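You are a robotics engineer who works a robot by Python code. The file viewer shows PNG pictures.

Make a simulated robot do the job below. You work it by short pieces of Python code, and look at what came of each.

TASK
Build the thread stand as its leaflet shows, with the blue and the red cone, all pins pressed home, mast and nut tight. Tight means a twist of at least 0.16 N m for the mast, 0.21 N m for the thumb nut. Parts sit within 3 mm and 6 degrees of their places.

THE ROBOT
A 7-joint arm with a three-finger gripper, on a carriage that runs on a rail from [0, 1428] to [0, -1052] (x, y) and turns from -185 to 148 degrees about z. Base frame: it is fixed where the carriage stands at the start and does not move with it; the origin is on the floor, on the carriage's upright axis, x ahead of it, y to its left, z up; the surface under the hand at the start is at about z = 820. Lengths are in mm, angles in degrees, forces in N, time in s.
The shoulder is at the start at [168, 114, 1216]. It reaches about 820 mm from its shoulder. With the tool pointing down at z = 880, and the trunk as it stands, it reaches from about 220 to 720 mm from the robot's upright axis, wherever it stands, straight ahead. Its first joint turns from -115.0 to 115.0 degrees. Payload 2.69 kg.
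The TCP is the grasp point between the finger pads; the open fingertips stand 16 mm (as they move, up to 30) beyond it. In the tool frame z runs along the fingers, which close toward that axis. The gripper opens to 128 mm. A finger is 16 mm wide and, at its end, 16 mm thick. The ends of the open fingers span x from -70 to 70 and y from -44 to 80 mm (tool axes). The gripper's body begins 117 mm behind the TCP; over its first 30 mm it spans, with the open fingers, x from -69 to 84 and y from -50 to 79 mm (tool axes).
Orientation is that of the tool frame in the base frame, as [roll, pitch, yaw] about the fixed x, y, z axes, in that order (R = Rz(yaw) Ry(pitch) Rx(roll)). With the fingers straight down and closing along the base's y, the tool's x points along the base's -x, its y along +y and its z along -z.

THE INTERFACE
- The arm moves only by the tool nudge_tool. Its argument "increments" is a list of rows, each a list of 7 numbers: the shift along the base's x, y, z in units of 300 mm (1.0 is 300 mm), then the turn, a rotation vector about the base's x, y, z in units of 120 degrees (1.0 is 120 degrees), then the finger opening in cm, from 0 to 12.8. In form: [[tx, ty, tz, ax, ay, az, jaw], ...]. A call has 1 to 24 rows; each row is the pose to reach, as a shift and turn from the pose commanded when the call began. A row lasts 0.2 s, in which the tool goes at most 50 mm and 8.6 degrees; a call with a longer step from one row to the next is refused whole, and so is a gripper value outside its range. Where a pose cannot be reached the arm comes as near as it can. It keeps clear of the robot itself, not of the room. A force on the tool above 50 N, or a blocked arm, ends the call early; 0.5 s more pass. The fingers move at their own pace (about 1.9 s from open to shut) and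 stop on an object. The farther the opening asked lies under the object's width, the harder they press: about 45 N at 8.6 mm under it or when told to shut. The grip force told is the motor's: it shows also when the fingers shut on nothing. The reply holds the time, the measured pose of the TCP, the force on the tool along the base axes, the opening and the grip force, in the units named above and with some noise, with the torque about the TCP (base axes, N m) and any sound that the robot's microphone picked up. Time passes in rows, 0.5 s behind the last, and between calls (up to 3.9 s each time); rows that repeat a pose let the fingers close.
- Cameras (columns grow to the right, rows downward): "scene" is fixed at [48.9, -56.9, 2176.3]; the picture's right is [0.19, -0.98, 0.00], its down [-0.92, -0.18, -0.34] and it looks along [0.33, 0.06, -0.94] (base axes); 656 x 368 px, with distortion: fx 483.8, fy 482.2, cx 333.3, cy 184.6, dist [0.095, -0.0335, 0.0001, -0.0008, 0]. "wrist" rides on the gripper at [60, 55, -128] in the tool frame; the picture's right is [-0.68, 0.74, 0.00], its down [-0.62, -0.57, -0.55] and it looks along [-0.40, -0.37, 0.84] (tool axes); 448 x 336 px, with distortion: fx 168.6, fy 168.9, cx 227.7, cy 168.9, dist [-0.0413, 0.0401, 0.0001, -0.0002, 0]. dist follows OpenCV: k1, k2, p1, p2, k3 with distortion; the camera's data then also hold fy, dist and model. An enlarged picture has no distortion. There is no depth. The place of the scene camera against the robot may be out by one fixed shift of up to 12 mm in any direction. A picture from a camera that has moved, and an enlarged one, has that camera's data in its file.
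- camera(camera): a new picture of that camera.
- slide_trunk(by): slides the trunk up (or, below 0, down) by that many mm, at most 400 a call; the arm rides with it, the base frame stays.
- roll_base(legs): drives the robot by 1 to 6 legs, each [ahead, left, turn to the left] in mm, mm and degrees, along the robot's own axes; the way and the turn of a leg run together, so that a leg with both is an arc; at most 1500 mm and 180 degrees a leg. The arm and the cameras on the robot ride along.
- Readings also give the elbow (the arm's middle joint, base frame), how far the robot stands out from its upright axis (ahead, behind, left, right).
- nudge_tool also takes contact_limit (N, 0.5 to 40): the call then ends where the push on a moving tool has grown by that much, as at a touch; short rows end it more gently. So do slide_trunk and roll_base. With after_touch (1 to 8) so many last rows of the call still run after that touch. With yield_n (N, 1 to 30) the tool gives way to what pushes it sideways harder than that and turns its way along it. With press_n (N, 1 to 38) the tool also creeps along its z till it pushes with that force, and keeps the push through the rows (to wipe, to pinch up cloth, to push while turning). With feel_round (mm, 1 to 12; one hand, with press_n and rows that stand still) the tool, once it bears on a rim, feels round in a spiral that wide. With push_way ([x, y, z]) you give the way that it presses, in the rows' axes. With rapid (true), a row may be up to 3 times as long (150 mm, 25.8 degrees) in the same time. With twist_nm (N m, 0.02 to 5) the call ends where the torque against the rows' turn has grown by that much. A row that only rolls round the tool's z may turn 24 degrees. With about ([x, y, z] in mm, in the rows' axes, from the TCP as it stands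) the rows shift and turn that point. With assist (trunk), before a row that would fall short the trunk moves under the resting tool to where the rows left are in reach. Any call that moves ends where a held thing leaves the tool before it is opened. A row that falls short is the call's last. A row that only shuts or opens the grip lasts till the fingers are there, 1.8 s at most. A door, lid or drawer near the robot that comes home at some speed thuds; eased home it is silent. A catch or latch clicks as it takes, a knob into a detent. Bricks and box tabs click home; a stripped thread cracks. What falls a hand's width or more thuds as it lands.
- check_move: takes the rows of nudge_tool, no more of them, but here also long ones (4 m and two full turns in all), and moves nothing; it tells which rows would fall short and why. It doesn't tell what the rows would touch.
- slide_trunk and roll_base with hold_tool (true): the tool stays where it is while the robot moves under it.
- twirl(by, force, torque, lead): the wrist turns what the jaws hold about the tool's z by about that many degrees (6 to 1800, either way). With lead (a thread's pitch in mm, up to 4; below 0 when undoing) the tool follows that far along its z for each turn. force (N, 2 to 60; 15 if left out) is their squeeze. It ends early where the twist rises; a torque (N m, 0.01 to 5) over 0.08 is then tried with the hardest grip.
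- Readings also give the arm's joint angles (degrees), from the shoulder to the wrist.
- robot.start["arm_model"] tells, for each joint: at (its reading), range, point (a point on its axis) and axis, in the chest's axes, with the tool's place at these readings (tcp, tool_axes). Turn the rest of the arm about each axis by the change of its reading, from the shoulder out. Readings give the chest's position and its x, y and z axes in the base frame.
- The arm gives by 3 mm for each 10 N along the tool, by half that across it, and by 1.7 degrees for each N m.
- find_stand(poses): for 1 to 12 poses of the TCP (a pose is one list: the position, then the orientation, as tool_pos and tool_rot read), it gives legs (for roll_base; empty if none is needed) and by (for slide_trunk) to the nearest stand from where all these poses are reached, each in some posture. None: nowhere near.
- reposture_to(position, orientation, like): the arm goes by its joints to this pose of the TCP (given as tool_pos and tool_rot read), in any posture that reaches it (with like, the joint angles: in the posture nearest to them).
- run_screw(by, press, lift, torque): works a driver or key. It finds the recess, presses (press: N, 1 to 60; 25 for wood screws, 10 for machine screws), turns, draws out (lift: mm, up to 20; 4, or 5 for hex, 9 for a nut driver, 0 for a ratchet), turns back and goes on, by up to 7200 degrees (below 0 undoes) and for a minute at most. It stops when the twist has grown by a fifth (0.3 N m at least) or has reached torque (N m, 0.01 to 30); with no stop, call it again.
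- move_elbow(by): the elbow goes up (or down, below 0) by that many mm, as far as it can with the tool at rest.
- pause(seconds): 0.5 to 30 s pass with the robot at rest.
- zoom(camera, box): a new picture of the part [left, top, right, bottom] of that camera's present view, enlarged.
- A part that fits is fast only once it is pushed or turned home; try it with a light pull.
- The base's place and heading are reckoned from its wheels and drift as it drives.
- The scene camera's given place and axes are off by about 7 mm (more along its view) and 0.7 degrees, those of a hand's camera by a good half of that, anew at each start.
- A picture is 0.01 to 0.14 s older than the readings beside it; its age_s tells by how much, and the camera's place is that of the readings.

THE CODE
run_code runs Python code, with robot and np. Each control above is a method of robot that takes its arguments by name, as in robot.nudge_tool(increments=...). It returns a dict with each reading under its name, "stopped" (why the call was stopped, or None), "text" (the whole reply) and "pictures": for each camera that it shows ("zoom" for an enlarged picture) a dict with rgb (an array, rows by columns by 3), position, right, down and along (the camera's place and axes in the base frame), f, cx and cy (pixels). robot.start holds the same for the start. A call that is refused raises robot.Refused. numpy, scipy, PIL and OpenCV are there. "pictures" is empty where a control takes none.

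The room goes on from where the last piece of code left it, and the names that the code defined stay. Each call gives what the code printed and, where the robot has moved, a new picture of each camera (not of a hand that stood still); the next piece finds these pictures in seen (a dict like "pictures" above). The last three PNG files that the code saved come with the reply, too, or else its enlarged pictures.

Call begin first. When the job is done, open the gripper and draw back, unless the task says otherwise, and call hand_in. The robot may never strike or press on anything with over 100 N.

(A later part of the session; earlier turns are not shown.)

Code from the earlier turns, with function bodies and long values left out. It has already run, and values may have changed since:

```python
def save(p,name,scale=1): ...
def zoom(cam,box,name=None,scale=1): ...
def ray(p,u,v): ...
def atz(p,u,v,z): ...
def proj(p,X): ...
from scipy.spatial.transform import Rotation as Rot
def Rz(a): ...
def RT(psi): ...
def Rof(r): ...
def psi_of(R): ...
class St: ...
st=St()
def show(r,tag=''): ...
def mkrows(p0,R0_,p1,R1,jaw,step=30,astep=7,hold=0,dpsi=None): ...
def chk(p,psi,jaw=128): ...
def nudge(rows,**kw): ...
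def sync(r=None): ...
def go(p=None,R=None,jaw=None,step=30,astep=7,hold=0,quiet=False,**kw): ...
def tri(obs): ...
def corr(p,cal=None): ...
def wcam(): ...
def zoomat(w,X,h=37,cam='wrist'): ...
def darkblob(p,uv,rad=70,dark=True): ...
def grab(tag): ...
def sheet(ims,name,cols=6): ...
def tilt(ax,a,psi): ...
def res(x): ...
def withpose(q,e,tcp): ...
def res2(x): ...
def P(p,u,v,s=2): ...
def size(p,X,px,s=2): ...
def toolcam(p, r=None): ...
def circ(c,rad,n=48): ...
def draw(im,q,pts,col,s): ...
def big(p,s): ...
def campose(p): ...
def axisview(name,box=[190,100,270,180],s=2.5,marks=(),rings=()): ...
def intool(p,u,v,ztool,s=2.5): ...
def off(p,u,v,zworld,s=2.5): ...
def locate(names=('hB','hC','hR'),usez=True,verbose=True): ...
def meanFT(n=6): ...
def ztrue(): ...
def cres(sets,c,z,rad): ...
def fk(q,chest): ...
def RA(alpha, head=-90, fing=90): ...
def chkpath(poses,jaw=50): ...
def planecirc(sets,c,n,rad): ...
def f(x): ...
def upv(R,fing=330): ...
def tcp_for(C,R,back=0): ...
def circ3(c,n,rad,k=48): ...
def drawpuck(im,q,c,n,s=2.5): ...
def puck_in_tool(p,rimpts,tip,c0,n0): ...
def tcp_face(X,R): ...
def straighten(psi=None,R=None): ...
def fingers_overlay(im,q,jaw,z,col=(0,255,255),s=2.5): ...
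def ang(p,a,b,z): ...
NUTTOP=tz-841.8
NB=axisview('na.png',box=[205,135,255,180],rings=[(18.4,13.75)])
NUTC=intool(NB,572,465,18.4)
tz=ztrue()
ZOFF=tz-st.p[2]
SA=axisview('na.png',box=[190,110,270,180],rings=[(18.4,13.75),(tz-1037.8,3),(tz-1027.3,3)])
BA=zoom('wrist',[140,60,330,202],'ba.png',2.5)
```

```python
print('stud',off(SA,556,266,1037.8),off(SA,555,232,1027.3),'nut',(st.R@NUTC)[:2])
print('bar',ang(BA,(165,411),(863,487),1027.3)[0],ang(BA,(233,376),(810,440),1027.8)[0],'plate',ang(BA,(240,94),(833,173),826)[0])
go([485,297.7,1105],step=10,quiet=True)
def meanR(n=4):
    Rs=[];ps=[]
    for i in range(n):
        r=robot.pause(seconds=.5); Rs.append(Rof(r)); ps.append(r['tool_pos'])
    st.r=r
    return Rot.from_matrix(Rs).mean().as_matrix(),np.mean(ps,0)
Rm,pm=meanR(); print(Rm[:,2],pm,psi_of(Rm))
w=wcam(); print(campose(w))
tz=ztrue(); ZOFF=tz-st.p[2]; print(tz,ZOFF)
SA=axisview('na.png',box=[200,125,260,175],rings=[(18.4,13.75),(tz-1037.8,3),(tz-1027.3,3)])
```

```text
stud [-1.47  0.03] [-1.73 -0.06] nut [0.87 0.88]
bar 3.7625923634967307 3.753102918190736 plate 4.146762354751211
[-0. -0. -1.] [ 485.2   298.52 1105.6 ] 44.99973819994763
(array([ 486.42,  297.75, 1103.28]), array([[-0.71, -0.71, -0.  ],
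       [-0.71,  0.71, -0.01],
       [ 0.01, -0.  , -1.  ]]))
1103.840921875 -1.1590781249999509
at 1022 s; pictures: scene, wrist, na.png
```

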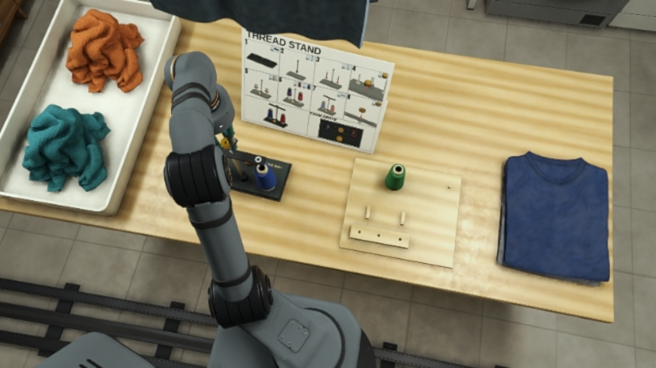

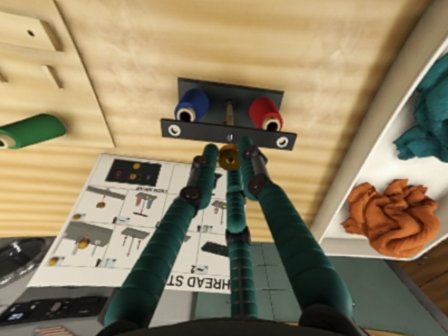

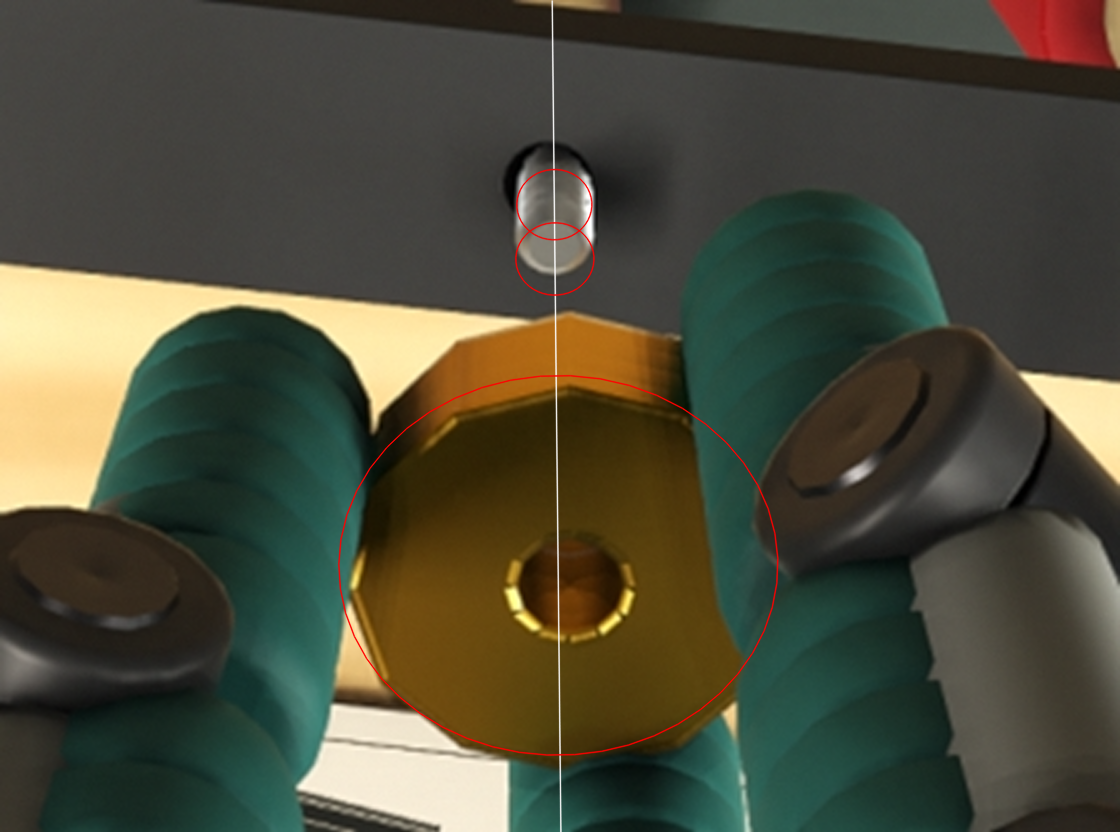

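```python
np.set_printoptions(precision=4)
print('stud',off(SA,555,241,1037.8),'nut',(st.R@intool(SA,570,586,18.4))[:2], 'pos',pm)
print(chkpath([([485,297.7,1105],RT(90)),([485,297.7,1105],RT(135))]))
go(R=135)
Rm,pm=meanR(); print(Rm[:,2],pm,psi_of(Rm))
tz=ztrue(); ZOFF=tz-st.p[2]; print(tz,ZOFF)
SB=axisview('na.png',box=[200,125,260,175],rings=[(18.4,13.75),(tz-1037.8,3),(tz-1027.3,3)])
```

```text
stud [-1.4701 -0.0207] nut [0.9036 0.8326] pos [ 485.2    298.525 1105.6  ]
every row is in reach
 t 1024.8 pos [ 484.1  297.8 1104.8] psi 135.1 zax [0.009, -0.004, -1.0] F [-0.2, -0.6, -0.9] T [-0.01, -0.01, 0.0] w 26.3 gf 24.6 stop None
   | joints allow a turn about the tool's z of: [320.0, -50.0]
[ 0.0086 -0.0037 -1.    ] [ 484.3    297.725 1104.875] 135.00087267105025
1103.663168255 -1.3368317449999267
at 1027 s; pictures: scene, wrist, na.png
```

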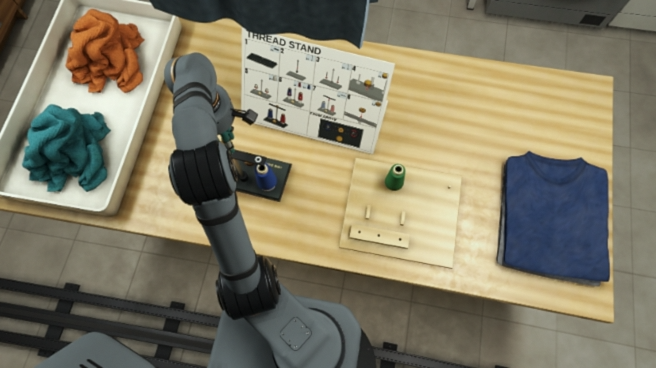

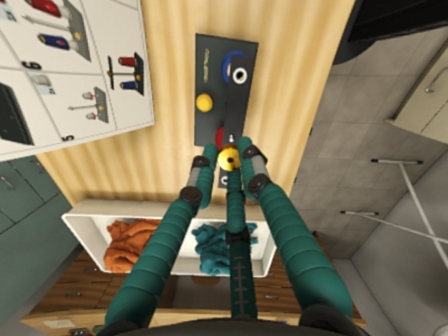

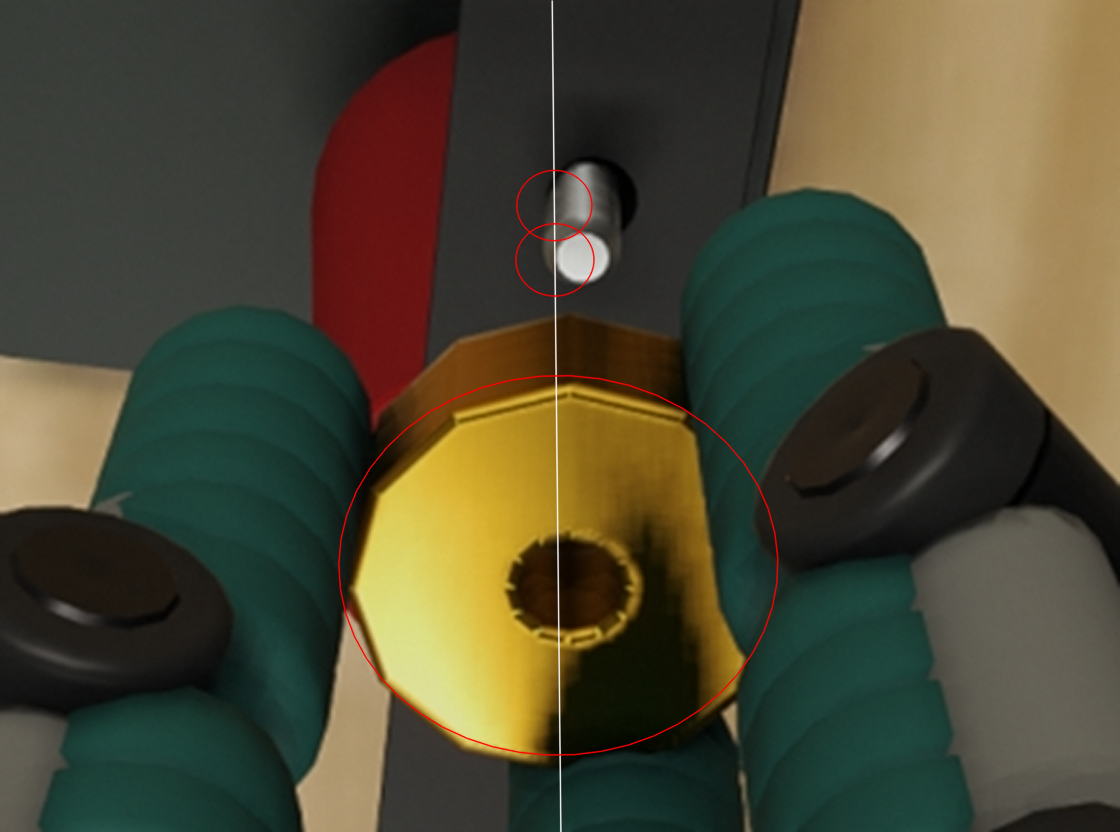

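```python
print('stud',off(SB,582,258,1037.8),'nut',(st.R@intool(SB,571,586,18.4))[:2])
st.R=Rm; go([484.5,297.2,1099],R=135,step=6,quiet=True)
Rm,pm=meanR(); print(Rm[:,2],pm,psi_of(Rm))
tz=ztrue(); ZOFF=tz-st.p[2]; print(tz,ZOFF)
SB=axisview('na.png',box=[200,125,260,175],rings=[(18.4,13.75),(tz-1037.8,3),(tz-1027.3,3)])
```

```text
stud [-2.1184 -0.2469] nut [-0.8954  0.9005]
[-0.0025  0.0025 -1.    ] [ 485.45  296.1  1098.15] 134.97500000475964
1097.0081225550002 -1.9918774449997727
at 1030 s; pictures: scene, wrist, na.png
```

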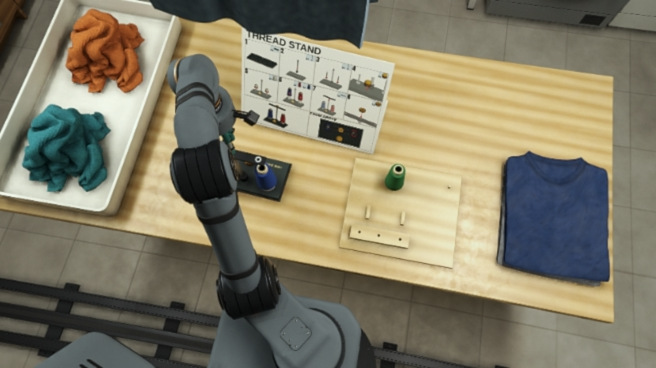

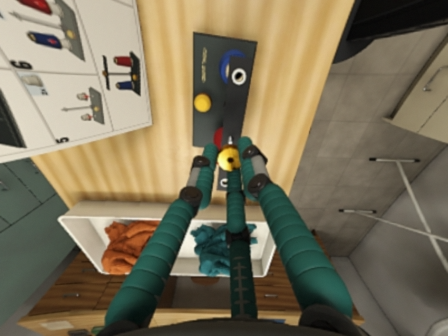

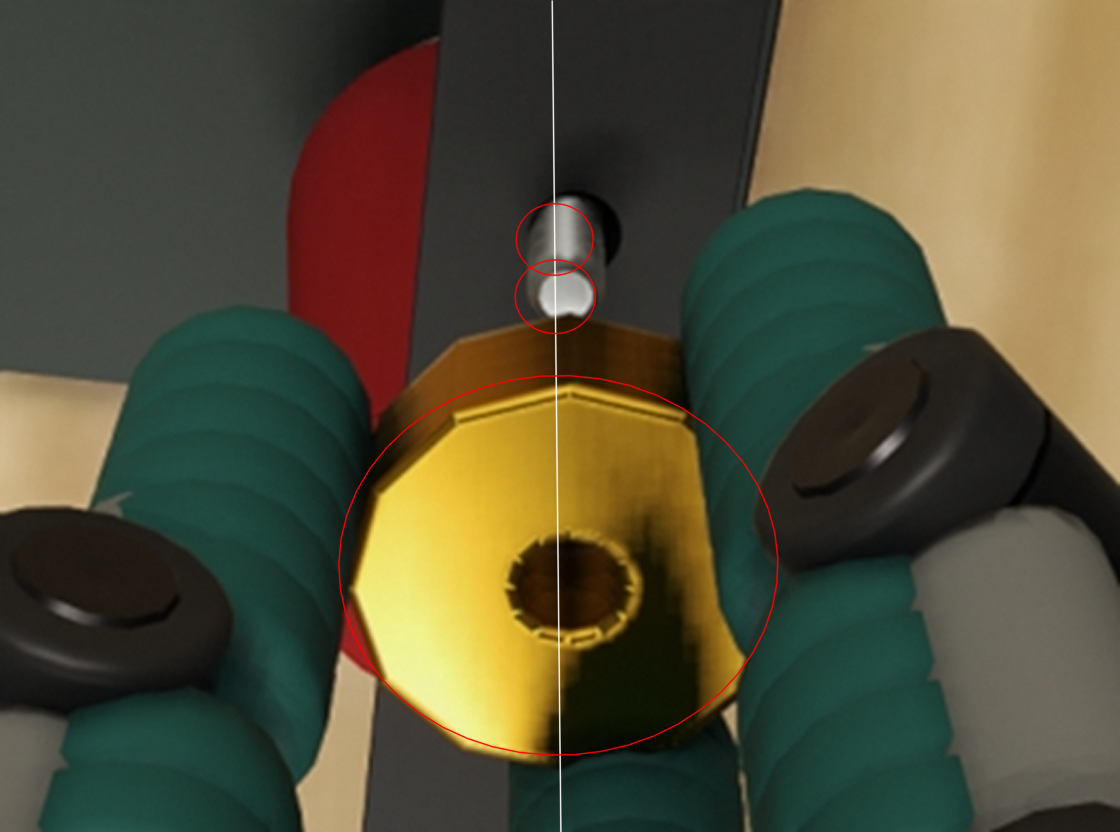

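```python
print('stud',off(SB,566,295,1037.8),'nut',(st.R@intool(SB,571,586,18.4))[:2])
go([484.5,296.8,1078],step=6,hold=1)
F0,T0=meanFT(3); print(F0,T0)
for z in [1075,1073,1072,1071,1070,1069,1068,1067,1066]:
    r=go([484.5,296.8,z],step=1,hold=3,quiet=True)
    F,Tq=meanFT(1); print(z,st.r['tool_pos'],F-F0,Tq)
    if F[2]-F0[2]>2.0 or r['stopped']: break
tz=ztrue(); ZOFF=tz-st.p[2]; print(tz,ZOFF)
SC=axisview('na.png',box=[200,125,260,175],rings=[(18.4,13.75),(tz-1037.8,3),(tz-1027.3,3)])
```

```text
stud [-0.841 -0.167] nut [-0.8954  0.9005]
 t 1030.8 pos [ 485.   297.5 1078.1] psi 134.9 zax [-0.002, 0.002, -1.0] F [1.1, -0.6, 0.2] T [-0.05, -0.01, -0.03] w 26.3 gf 24.4 stop None
   | joints allow a turn about the tool's z of: [320.0, -50.0]
[-0.0033  0.1167 -0.58  ] [-0.0067 -0.0067  0.01  ]
1075 [485.5, 297.5, 1074.4] [-0.4667 -0.1567  0.16  ] [-0.01  0.02  0.02]
1073 [484.7, 298.0, 1072.2] [-0.2067  0.2833 -0.08  ] [-0.01  0.03  0.01]
1072 [486.0, 298.0, 1071.3] [-0.1067 -0.2767  0.18  ] [ 0.01 -0.02  0.03]
1071 [485.5, 298.5, 1070.1] [ 0.2433 -0.0267 -0.13  ] [-0.01  0.01 -0.01]
1070 [485.5, 298.5, 1070.1] [-0.2667 -0.1967  0.73  ] [ 0.01 -0.02 -0.01]
1069 [485.8, 297.6, 1068.9] [-0.1867 -0.2067 -0.24  ] [ 0.02  0.04 -0.03]
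1068 [485.4, 296.8, 1066.4] [ 0.2733 -0.1167 -0.2   ] [ 0.03 -0.01  0.01]
1067 [484.9, 296.6, 1066.5] [ 0.1633 -0.2367 -0.3   ] [ 0.02 -0.01 -0.01]
1066 [485.0, 296.5, 1066.5] [ 0.0333  0.1733 -0.43  ] [-0.01  0.01  0.01]
1064.93046038 -1.0695396199998868
at 1045 s; pictures: scene, wrist, na.png
```

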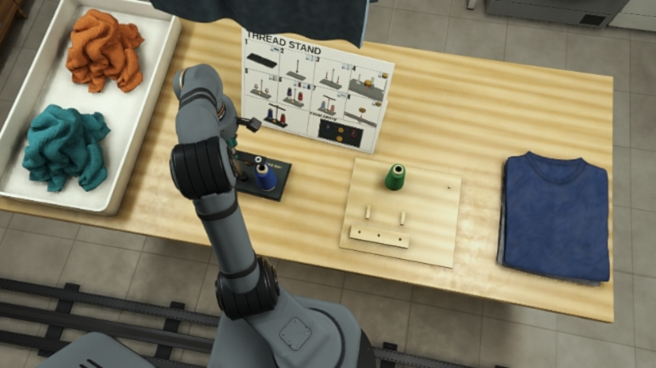

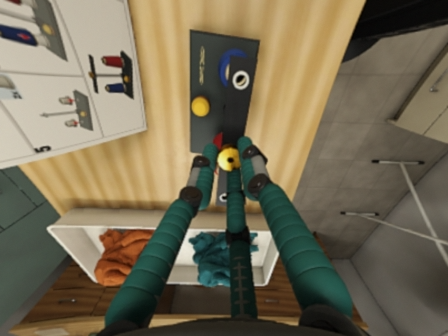

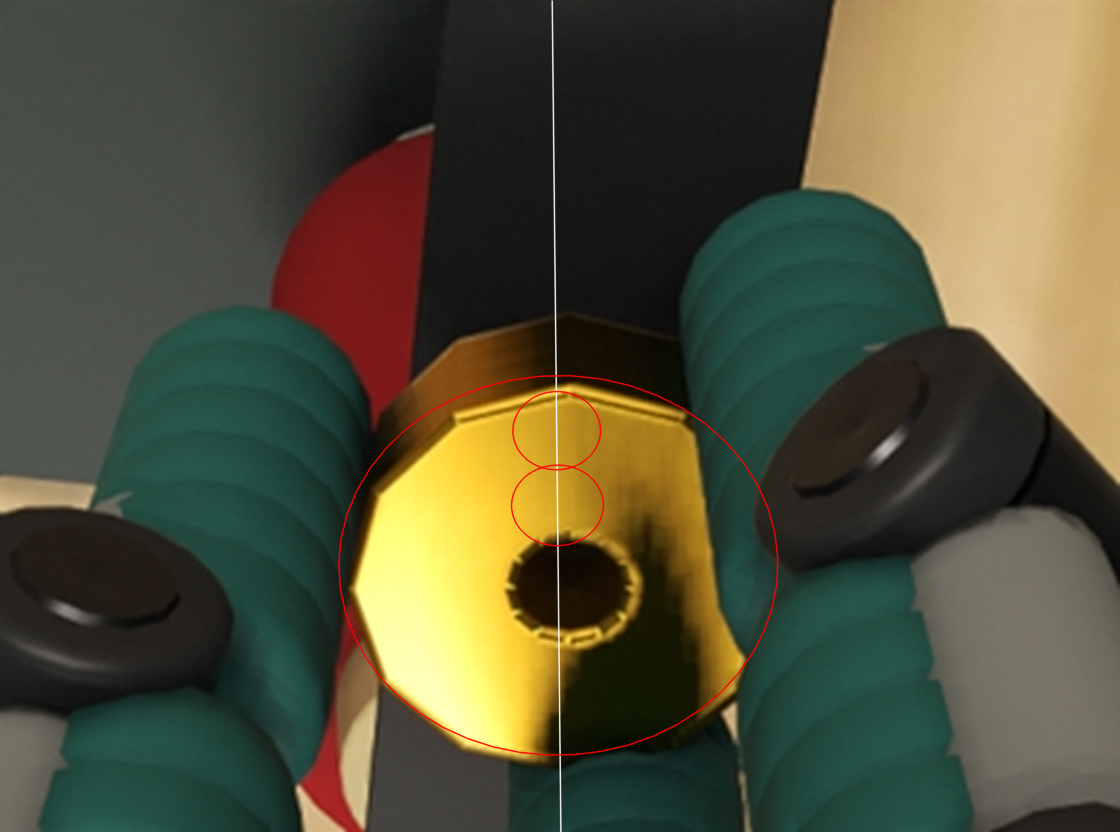

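```python
for z in [1065,1064,1063,1062,1061]:
    r=go([484.5,296.8,z],step=1,hold=3,quiet=True)
    F,Tq=meanFT(2); print(z,st.r['tool_pos'],F-F0,Tq)
    if F[2]-F0[2]>1.5 or r['stopped']: break
print(st.r['text'])
tz=ztrue(); ZOFF=tz-st.p[2]; print(tz,ZOFF)
SC=axisview('na.png',box=[200,125,260,175],rings=[(18.4,13.75)])
zoom('scene',[195,125,275,185],'sc.png',2)
```

```text
1065 [485.3, 297.7, 1064.8] [-0.0317 -0.0667  0.085 ] [ 0.005  0.005 -0.025]
1064 [485.3, 296.5, 1063.1] [-0.3367 -0.0467 -0.45  ] [-0.01  -0.005  0.015]
1063 [485.2, 296.5, 1063.1] [-0.2267 -0.2517  3.055 ] [-0.015  0.     0.015]
time: 1051.1
tool_pos: [485.2, 296.5, 1063.1]
tool_rot: [-179.9, 0.1, -45.1]
ft_force: [-0.3, 0.7, 2.9]
mean force: [-0.52, 0.14, 2.37]
torque: [0.0, 0.01, 0.01]
width: 26.3
grasp_force: 24.1
joint angles: [-58.3, 33.5, 28.0, 95.6, -17.8, 66.1, -128.2]
elbow: [290.4, 205.9, 1441.9]
trunk travel left (down, up): [-823.0, 167.0]
robot x, y, heading: [0.1, 3.9, 0.4]
stands out: [557.0, 218.0, 1636.0, 1265.0]
chest position: [0.1, 3.6, 1205.4]
chest axes: [[1.0, 0.0029, 0.0002], [-0.0029, 1.0, 0.0001], [-0.0002, -0.0001, 1.0]]
1062.2825140300001 -0.7174859699998706
at 1051 s; pictures: scene, wrist, na.png, sc.png
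```

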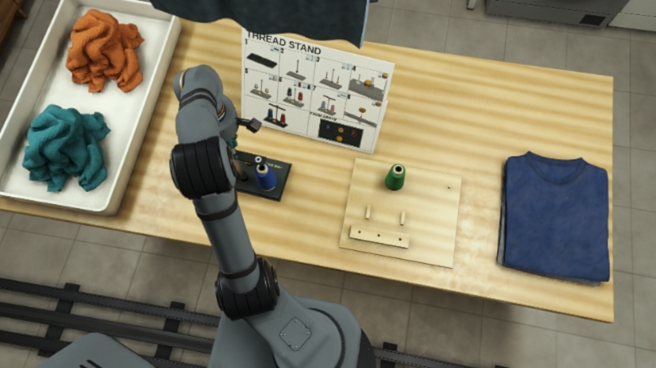

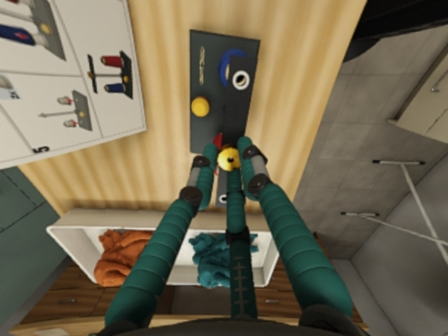

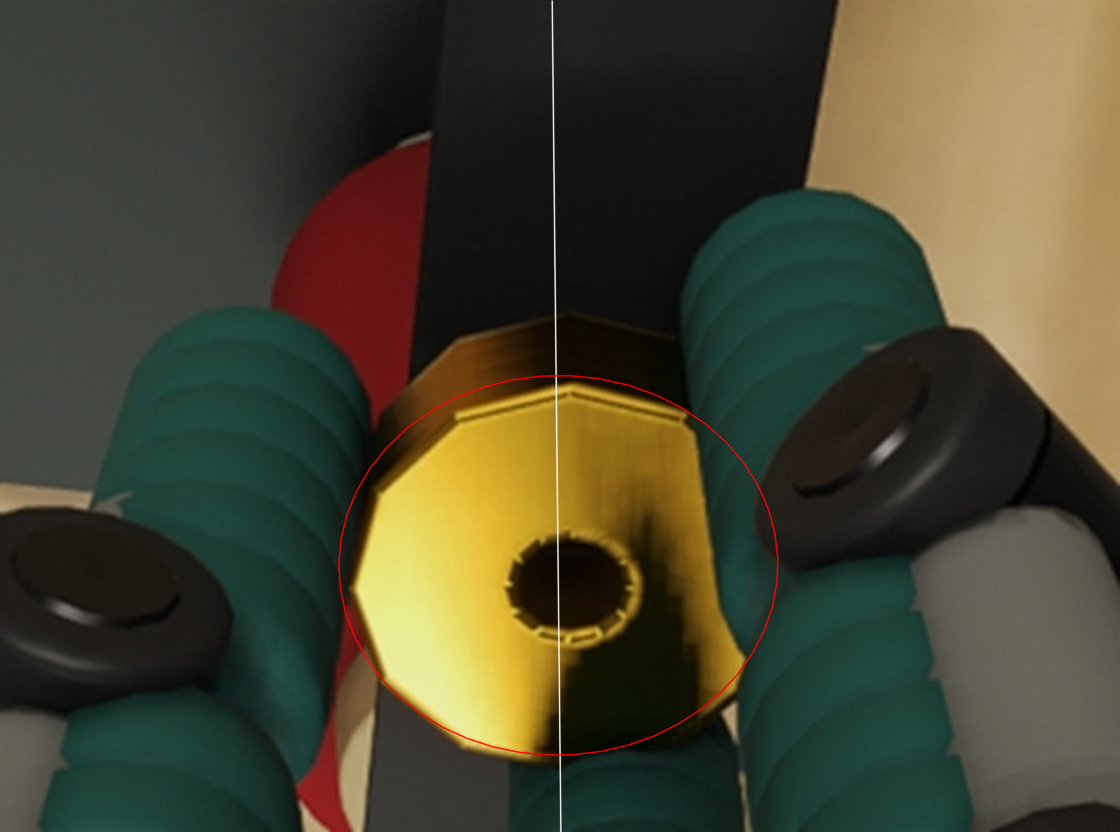

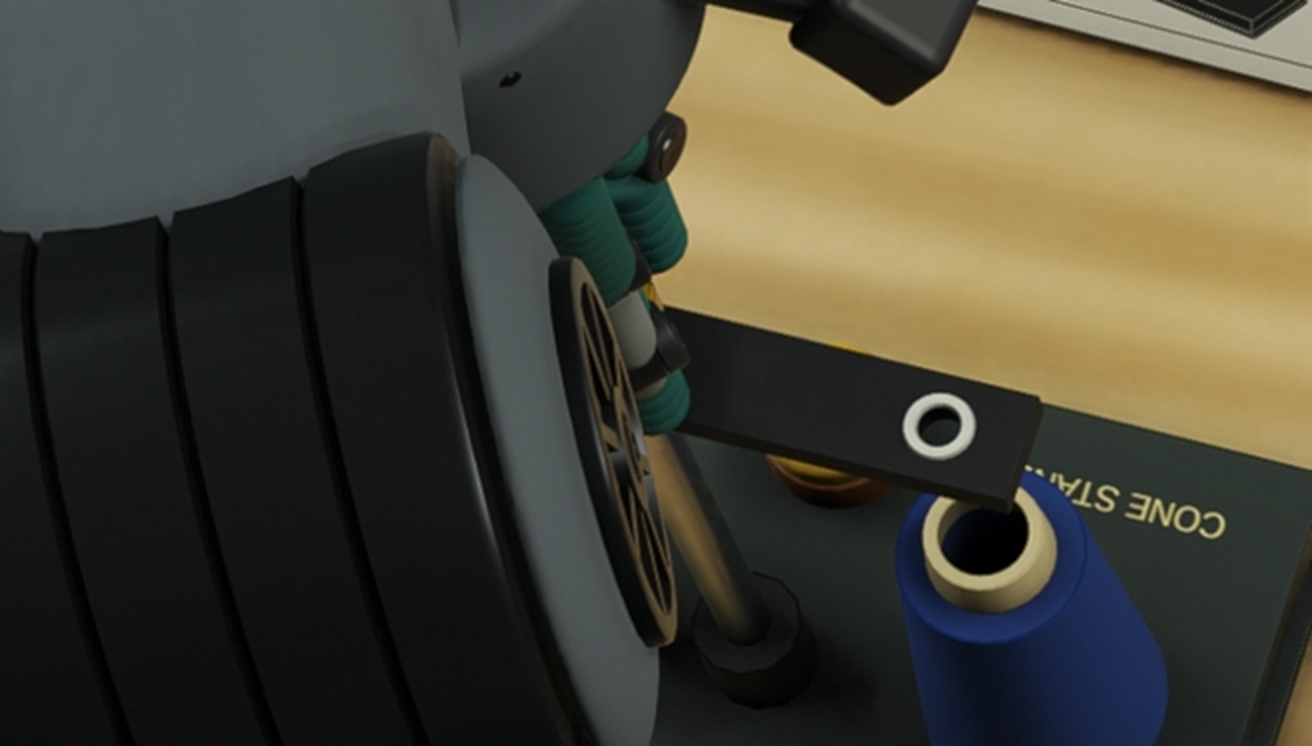

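```python
def roll(deg,step=7.5,**kw):
    n=int(np.ceil(abs(deg)/step))
    rows=[[0,0,0,0,0,deg*k/n/120,st.jaw/10] for k in range(1,n+1)]
    r=nudge(rows,**kw); show(r)
    if r['stopped']: sync(r)
    else: st.R=Rz(deg)@st.R
    return r
print(Rz(90))
r=roll(-90,press_n=3,twist_nm=0.1)
print(meanFT(2), st.r['tool_pos'], ztrue())
BA=zoom('wrist',[110,70,350,250],'ba.png',2.5)
```

```text
[[ 0. -1.  0.]
 [ 1.  0.  0.]
 [ 0.  0.  1.]]
 t 1054.0 pos [ 483.7  296.3 1062.8] psi 44.9 zax [0.001, -0.001, -1.0] F [-1.7, -1.2, 0.3] T [0.01, -0.01, 0.05] w 26.3 gf 24.4 stop None
   | joints allow a turn about the tool's z of: [220.0, -140.0]
(array([-2.63, -0.4 , -0.2 ]), array([-0.02, -0.01, -0.04])) [483.7, 296.3, 1062.8] 1061.902174515
at 1055 s; pictures: scene, wrist, ba.png
```

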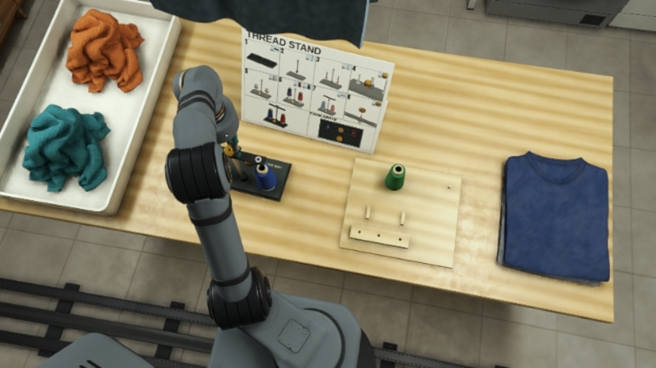

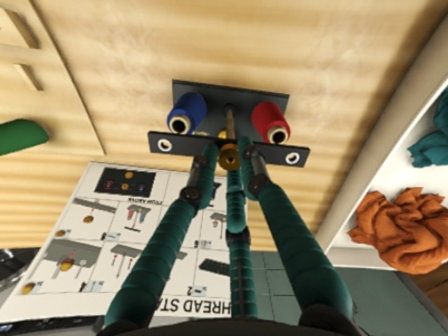

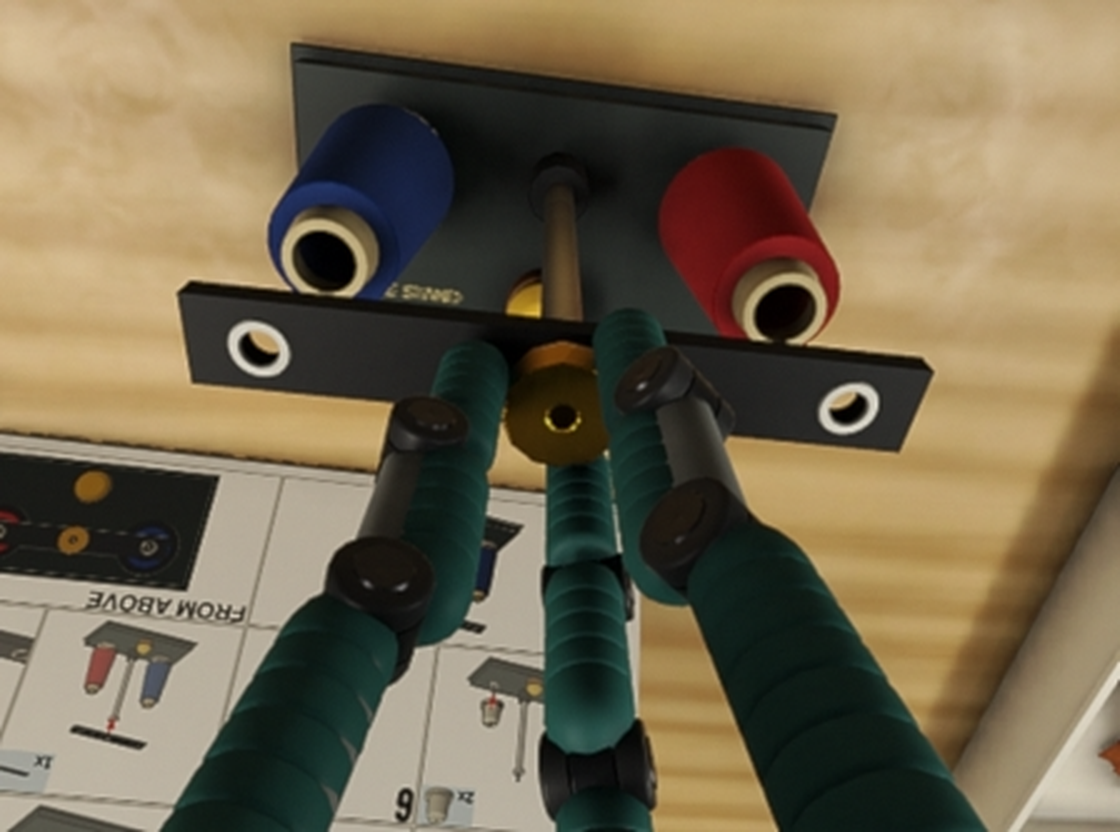

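```python
def barang(p,e1,e2,c1,c2):
    a=ang(p,e1,e2,1027.8); b=ang(p,c1,c2,826); print('bar',round(a[0],2),a[1][:2],a[2][:2],'plate',round(b[0],2),b[1][:2],b[2][:2])
barang(BA,(259,348),(849,408),(291,43),(837,114))
go(st.p+[-0.6,-0.1,0],step=1,hold=2,quiet=True); print(meanFT(2))
ecc=np.array([-1.2,0,0])
r=roll(-75,press_n=3,twist_nm=0.1,about=list(map(float,st.R@ecc)))
print(meanFT(2), st.r['tool_pos'], ztrue())
r=roll(-75,press_n=3,twist_nm=0.1,about=list(map(float,st.R@ecc)))
print(meanFT(2), st.r['tool_pos'], ztrue())
SC=axisview('na.png',box=[200,125,260,175],rings=[(18.4,13.75)])
```

```text
bar 3.83 [481.597  224.8646] [491.2631 369.4328] plate 4.13 [437.9678 181.6173] [455.1408 419.2663]
(array([-0.92 , -0.25 ,  0.135]), array([-0.025,  0.025,  0.   ]))
 t 1059.1 pos [ 484.7  297.7 1063.3] psi -30.0 zax [-0.001, -0.002, -1.0] F [-2.6, 0.8, 5.0] T [-0.02, 0.06, 0.01] w 26.3 gf 24.3 stop None
   | joints allow a turn about the tool's z of: [150.0, -220.0]
(array([-1.725,  0.46 ,  2.465]), array([-0.01 ,  0.045, -0.01 ])) [484.6, 297.6, 1063.3] 1061.4840488650002
 t 1062.5 pos [ 485.7  299.3 1062.5] psi -105.0 zax [-0.003, -0.003, -1.0] F [-3.0, -0.4, 2.2] T [-0.03, -0.02, 0.05] w 26.3 gf 24.3 stop None
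   | joints allow a turn about the tool's z of: [70.0, -290.0]
(array([-2.175, -0.605,  2.55 ]), array([-0.03 ,  0.005, -0.015])) [485.7, 299.3, 1062.5] 1061.0271908650002
at 1064 s; pictures: scene, wrist, na.png
```

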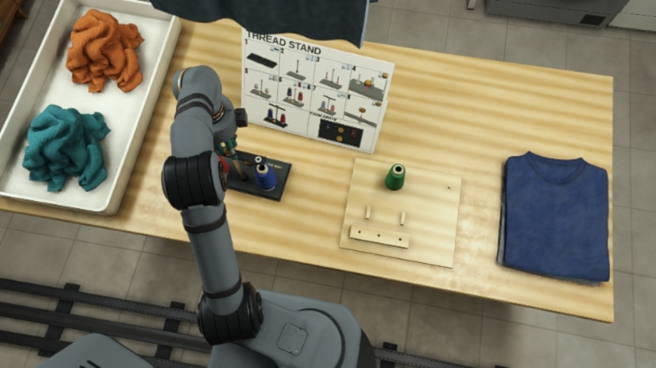

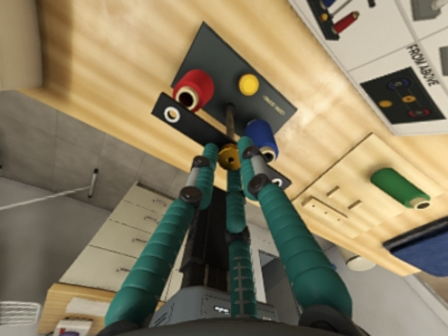

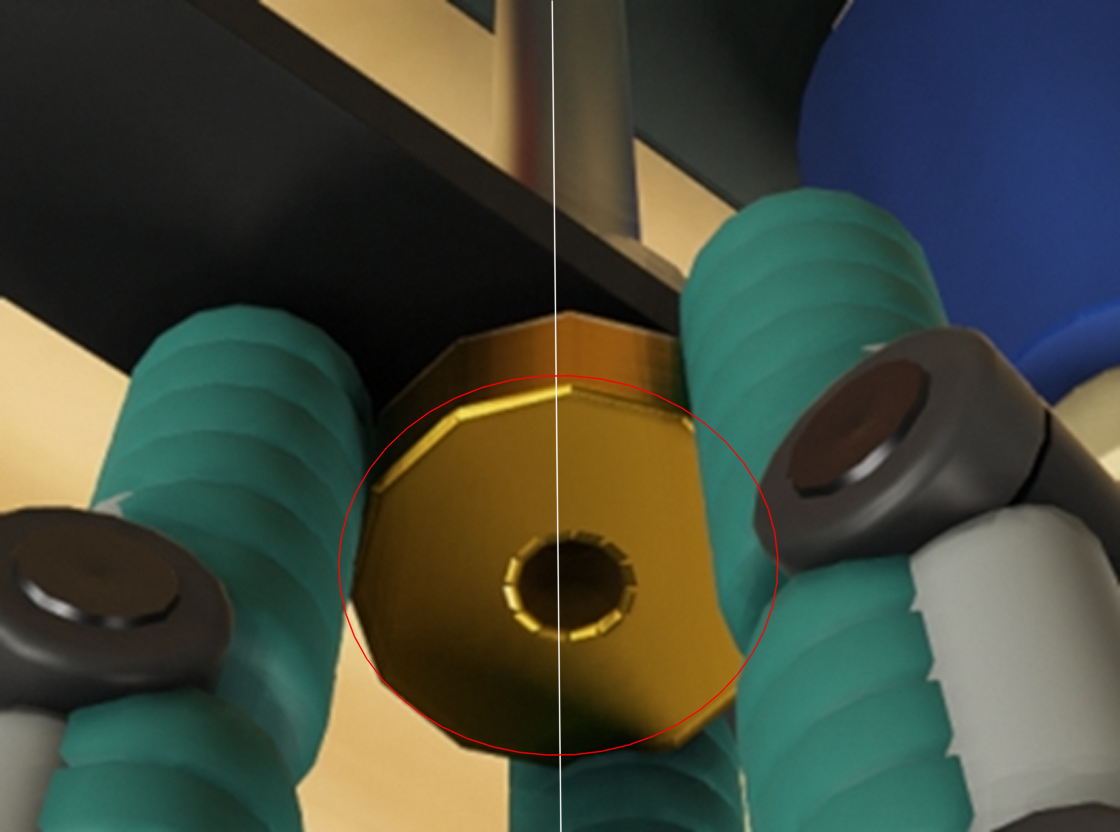

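```python
def rel(d,jaw=None,hold=2,**kw):
    return go(st.p+np.array(d,float),jaw=jaw,step=2,hold=hold,quiet=True,**kw)
rel([-0.7,0,0.8]); print(meanFT(2), st.r['tool_pos'])
rel([0,0,0.8]); print(meanFT(2), st.r['tool_pos'])
rel([0,0,0.5]); print(meanFT(2), st.r['tool_pos'])
```

```text
(array([-0.49 ,  0.025, -0.39 ]), array([ 0.   , -0.025, -0.01 ])) [485.5, 299.3, 1062.6]
(array([-0.565, -0.21 , -0.07 ]), array([-0.025, -0.055, -0.01 ])) [485.6, 299.3, 1062.6]
(array([-0.64 , -0.545, -3.35 ]), array([-0.07 , -0.055,  0.005])) [485.6, 299.3, 1062.6]
at 1069 s; pictures: scene, wrist
```

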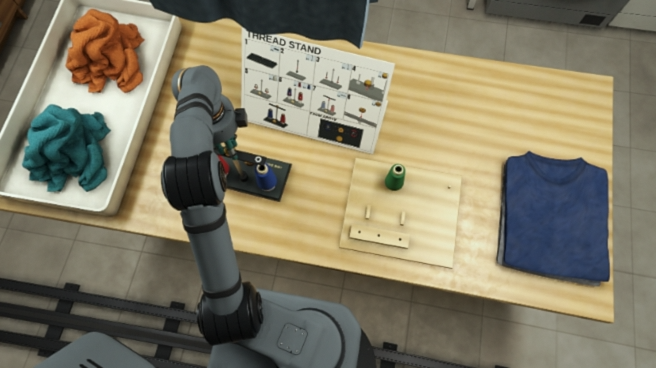

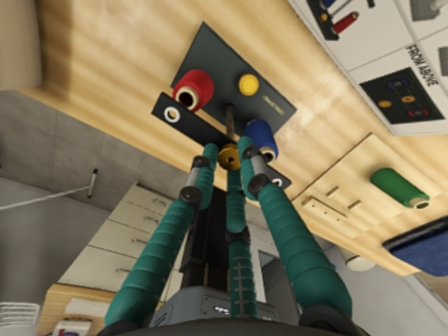

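```python
rel([0,0,-0.7]); print(meanFT(1), st.r['tool_pos'])
def ab(): return list(map(float,st.R@ecc))
go(jaw=36,hold=4)
roll(120,step=12,about=ab()); roll(120,step=12,about=ab())
print(meanFT(1), st.r['tool_pos'], ztrue())
SC=axisview('na.png',box=[200,125,260,175],rings=[(18.4,13.75)])
```

```text
(array([-1.34, -0.34, -3.24]), array([-0.04, -0.09, -0.01])) [485.6, 299.3, 1062.6]
 t 1071.2 pos [ 485.9  299.6 1062.6] psi -104.9 zax [-0.001, -0.003, -1.0] F [0.0, -0.6, 0.4] T [-0.03, 0.0, 0.01] w 35.4 gf 0.3 stop None
   | mean force: [-0.23, -0.04, -0.59]
   | joints allow a turn about the tool's z of: [70.0, -290.0]
 t 1073.6 pos [ 483.3  297.5 1063.9] psi 15.5 zax [0.008, 0.002, -1.0] F [0.0, -0.4, 0.0] T [0.0, -0.01, -0.04] w 35.4 gf 0.4 stop None
   | joints allow a turn about the tool's z of: [190.0, -170.0]
 t 1076.0 pos [ 485.7  295.8 1062.8] psi 135.3 zax [-0.005, -0.0, -1.0] F [0.3, 0.2, 0.4] T [-0.01, -0.01, -0.03] w 35.4 gf 0.0 stop None
   | joints allow a turn about the tool's z of: [310.0, -50.0]
(array([-0.07, -0.12, -0.09]), array([0.02, 0.01, 0.01])) [485.5, 295.7, 1062.8] 1062.05627194
at 1076 s; pictures: scene, wrist, na.png
```

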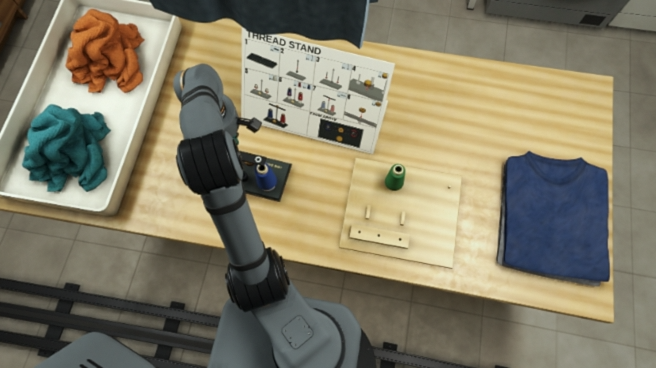

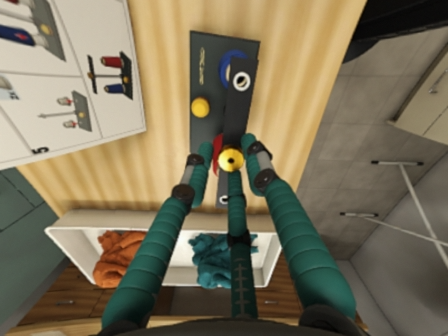

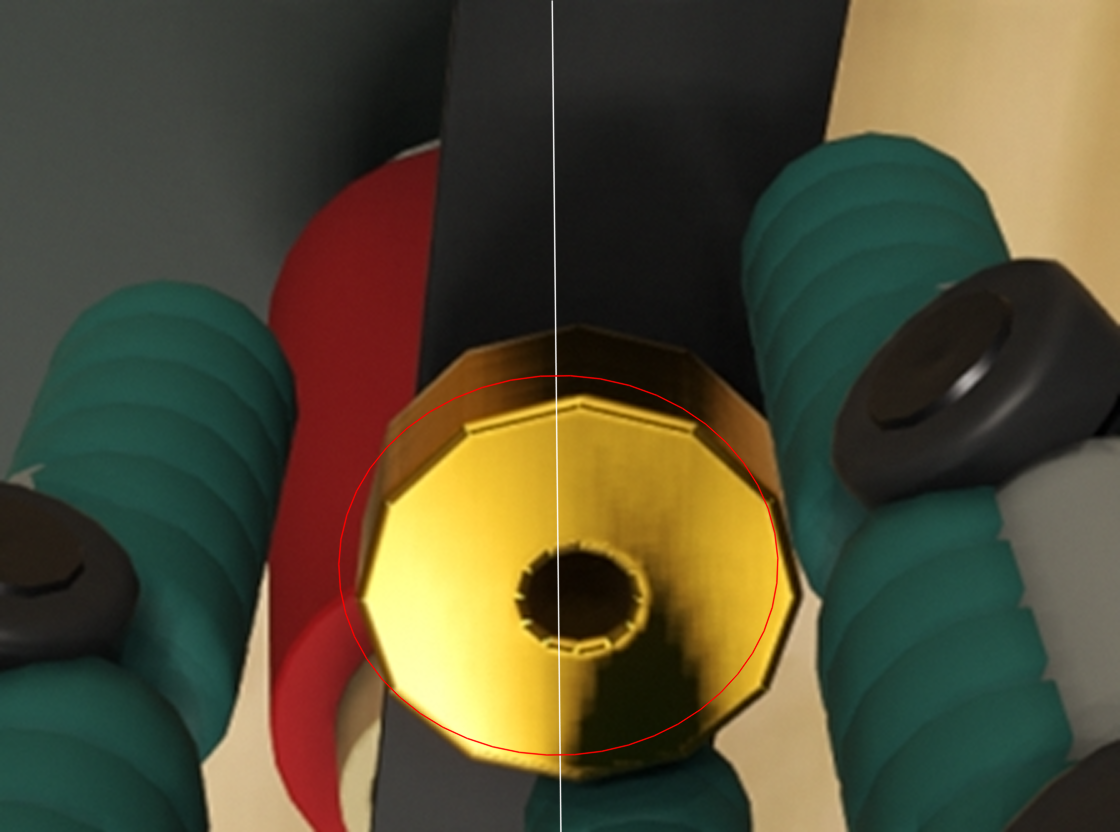

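```python
d=st.R@(intool(SC,581,597,19.0)-intool(SC,571,586,19.0)); print(d)
rel([d[0],d[1]+0.1,-0.6])
go(jaw=21,hold=5); F,Tq=meanFT(2); print(F,Tq,ztrue())
def stroke(parts=(-80,-80,-80),tw=0.07):
    for a in parts:
        r=roll(a,press_n=2,twist_nm=tw,about=ab())
        F,Tq=meanFT(1); print('   ',F,Tq,st.r['tool_pos'],ztrue())
        if r['stopped'] or Tq[2]>0.08: return False
        if np.hypot(*F[:2])>1.5:
            rel([F[0]*0.25,F[1]*0.25,0])
    return True
print(stroke())
SC=axisview('na.png',box=[200,125,260,175],rings=[(18.4,13.75)])
```

```text
[-0.6773  0.7757 -0.    ]
 t 1079.5 pos [ 484.8  298.3 1063.4] psi 135.2 zax [-0.005, 0.002, -1.0] F [-0.5, 0.9, 0.1] T [-0.01, 0.0, 0.01] w 26.5 gf 22.8 stop None
   | mean force: [-0.34, 0.81, -0.1]
   | joints allow a turn about the tool's z of: [310.0, -50.0]
[-0.725  1.995  0.15 ] [0.06  0.005 0.02 ] 1061.99325378
 t 1083.1 pos [ 484.9  297.7 1063.1] psi 55.1 zax [0.002, 0.005, -1.0] F [3.8, 5.1, 2.2] T [0.02, 0.09, 0.02] w 26.5 gf 22.4 stop None
   | joints allow a turn about the tool's z of: [230.0, -130.0]
    [3.79 4.51 2.75] [-0.03  0.07  0.03] [484.9, 297.7, 1063.1] 1061.31774855
 t 1086.9 pos [ 483.6  296.8 1063.3] psi -25.1 zax [0.002, -0.003, -1.0] F [1.6, -3.3, 0.2] T [0.01, -0.03, 0.03] w 26.5 gf 22.9 stop None
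   | joints allow a turn about the tool's z of: [150.0, -220.0]
    [ 0.55 -3.01  0.6 ] [ 0.04 -0.04  0.03] [483.6, 296.8, 1063.3] 1061.3418431750001
 t 1090.8 pos [ 483.2  297.  1063.1] psi -104.9 zax [0.0, -0.006, -1.0] F [-1.4, -2.0, 1.9] T [0.02, -0.04, 0.01] w 26.5 gf 22.4 stop None
   | joints allow a turn about the tool's z of: [70.0, -300.0]
    [-1.75 -3.21  2.25] [ 0.01 -0.03  0.02] [483.2, 297.0, 1063.1] 1061.83250929
True
at 1092 s; pictures: scene, wrist, na.png
```

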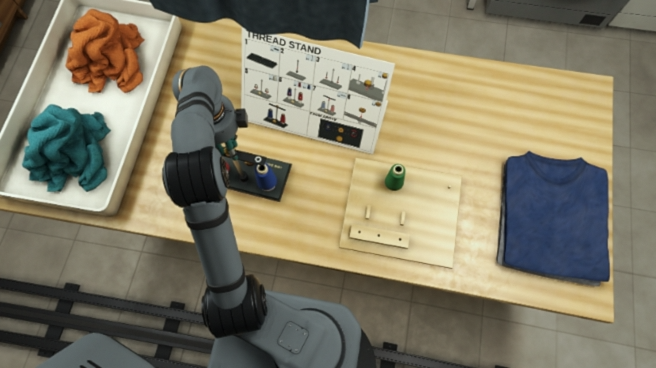

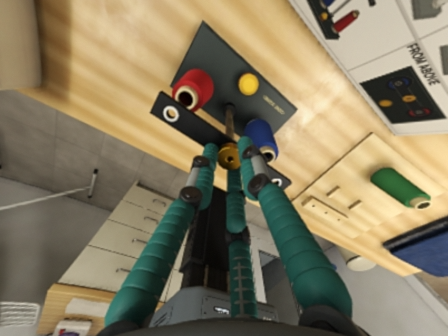

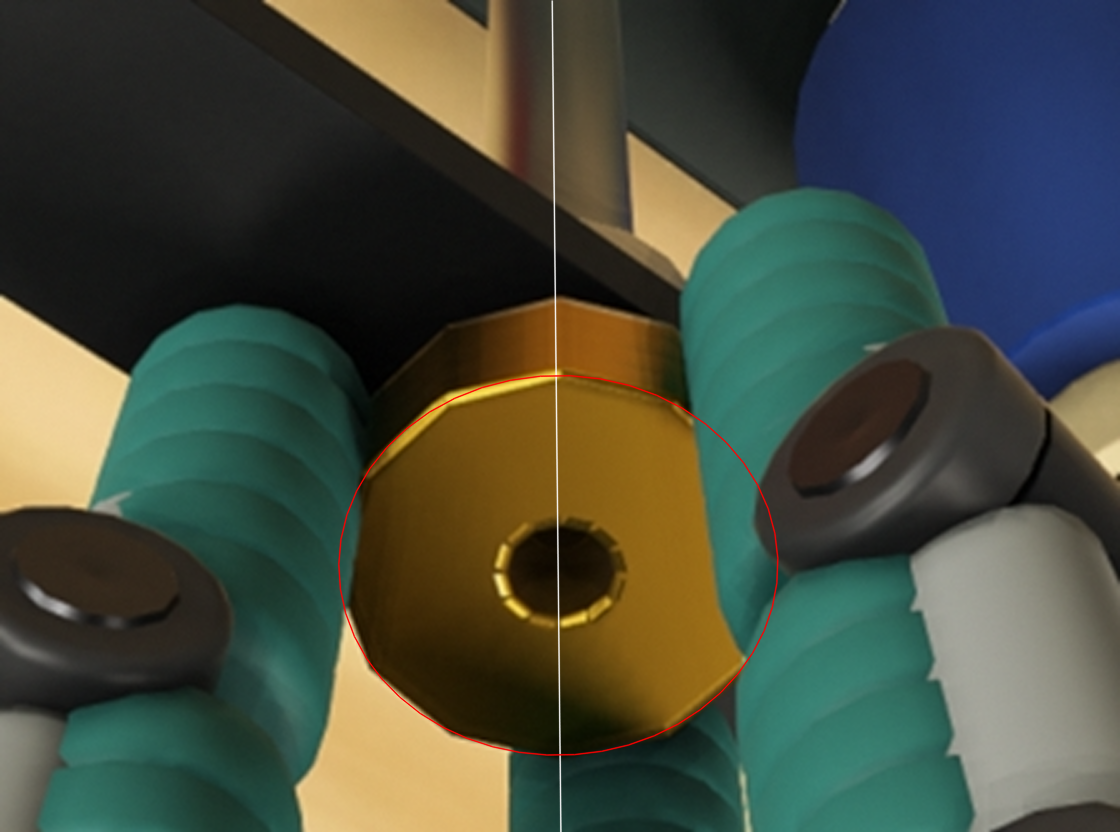

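```python
ecc=np.array([0,0,0.])
def ab(): return None
def roll(deg,step=7.5,**kw):
    kw={k:v for k,v in kw.items() if v is not None}
    n=int(np.ceil(abs(deg)/step))
    rows=[[0,0,0,0,0,deg*k/n/120,st.jaw/10] for k in range(1,n+1)]
    r=nudge(rows,**kw); show(r)
    if r['stopped']: sync(r)
    else: st.R=Rz(deg)@st.R
    return r
go(jaw=36,hold=4)
roll(240,step=12)
rel([0,0,-0.7])
print(meanFT(1), st.r['tool_pos'], ztrue())
SC=axisview('na.png',box=[200,125,260,175],rings=[(18.4,13.75)])
```

```text
t 1093.3 pos [ 485.6  297.4 1062.1] psi -104.9 zax [-0.001, -0.005, -1.0] F [0.1, -0.8, 0.4] T [0.0, -0.01, 0.0] w 35.6 gf 0.2 stop None
   | mean force: [-0.46, -0.11, 0.66]
   | joints allow a turn about the tool's z of: [70.0, -300.0]
 t 1097.8 pos [ 485.5  297.6 1062.2] psi 135.4 zax [-0.0, 0.002, -1.0] F [-0.6, -0.7, 0.7] T [0.0, -0.03, 0.0] w 35.6 gf 0.0 stop None
   | joints allow a turn about the tool's z of: [310.0, -60.0]
(array([ 0.36, -0.04,  0.1 ]), array([0.  , 0.03, 0.  ])) [484.6, 299.0, 1059.9] 1059.0785088400003
at 1099 s; pictures: scene, wrist, na.png
```

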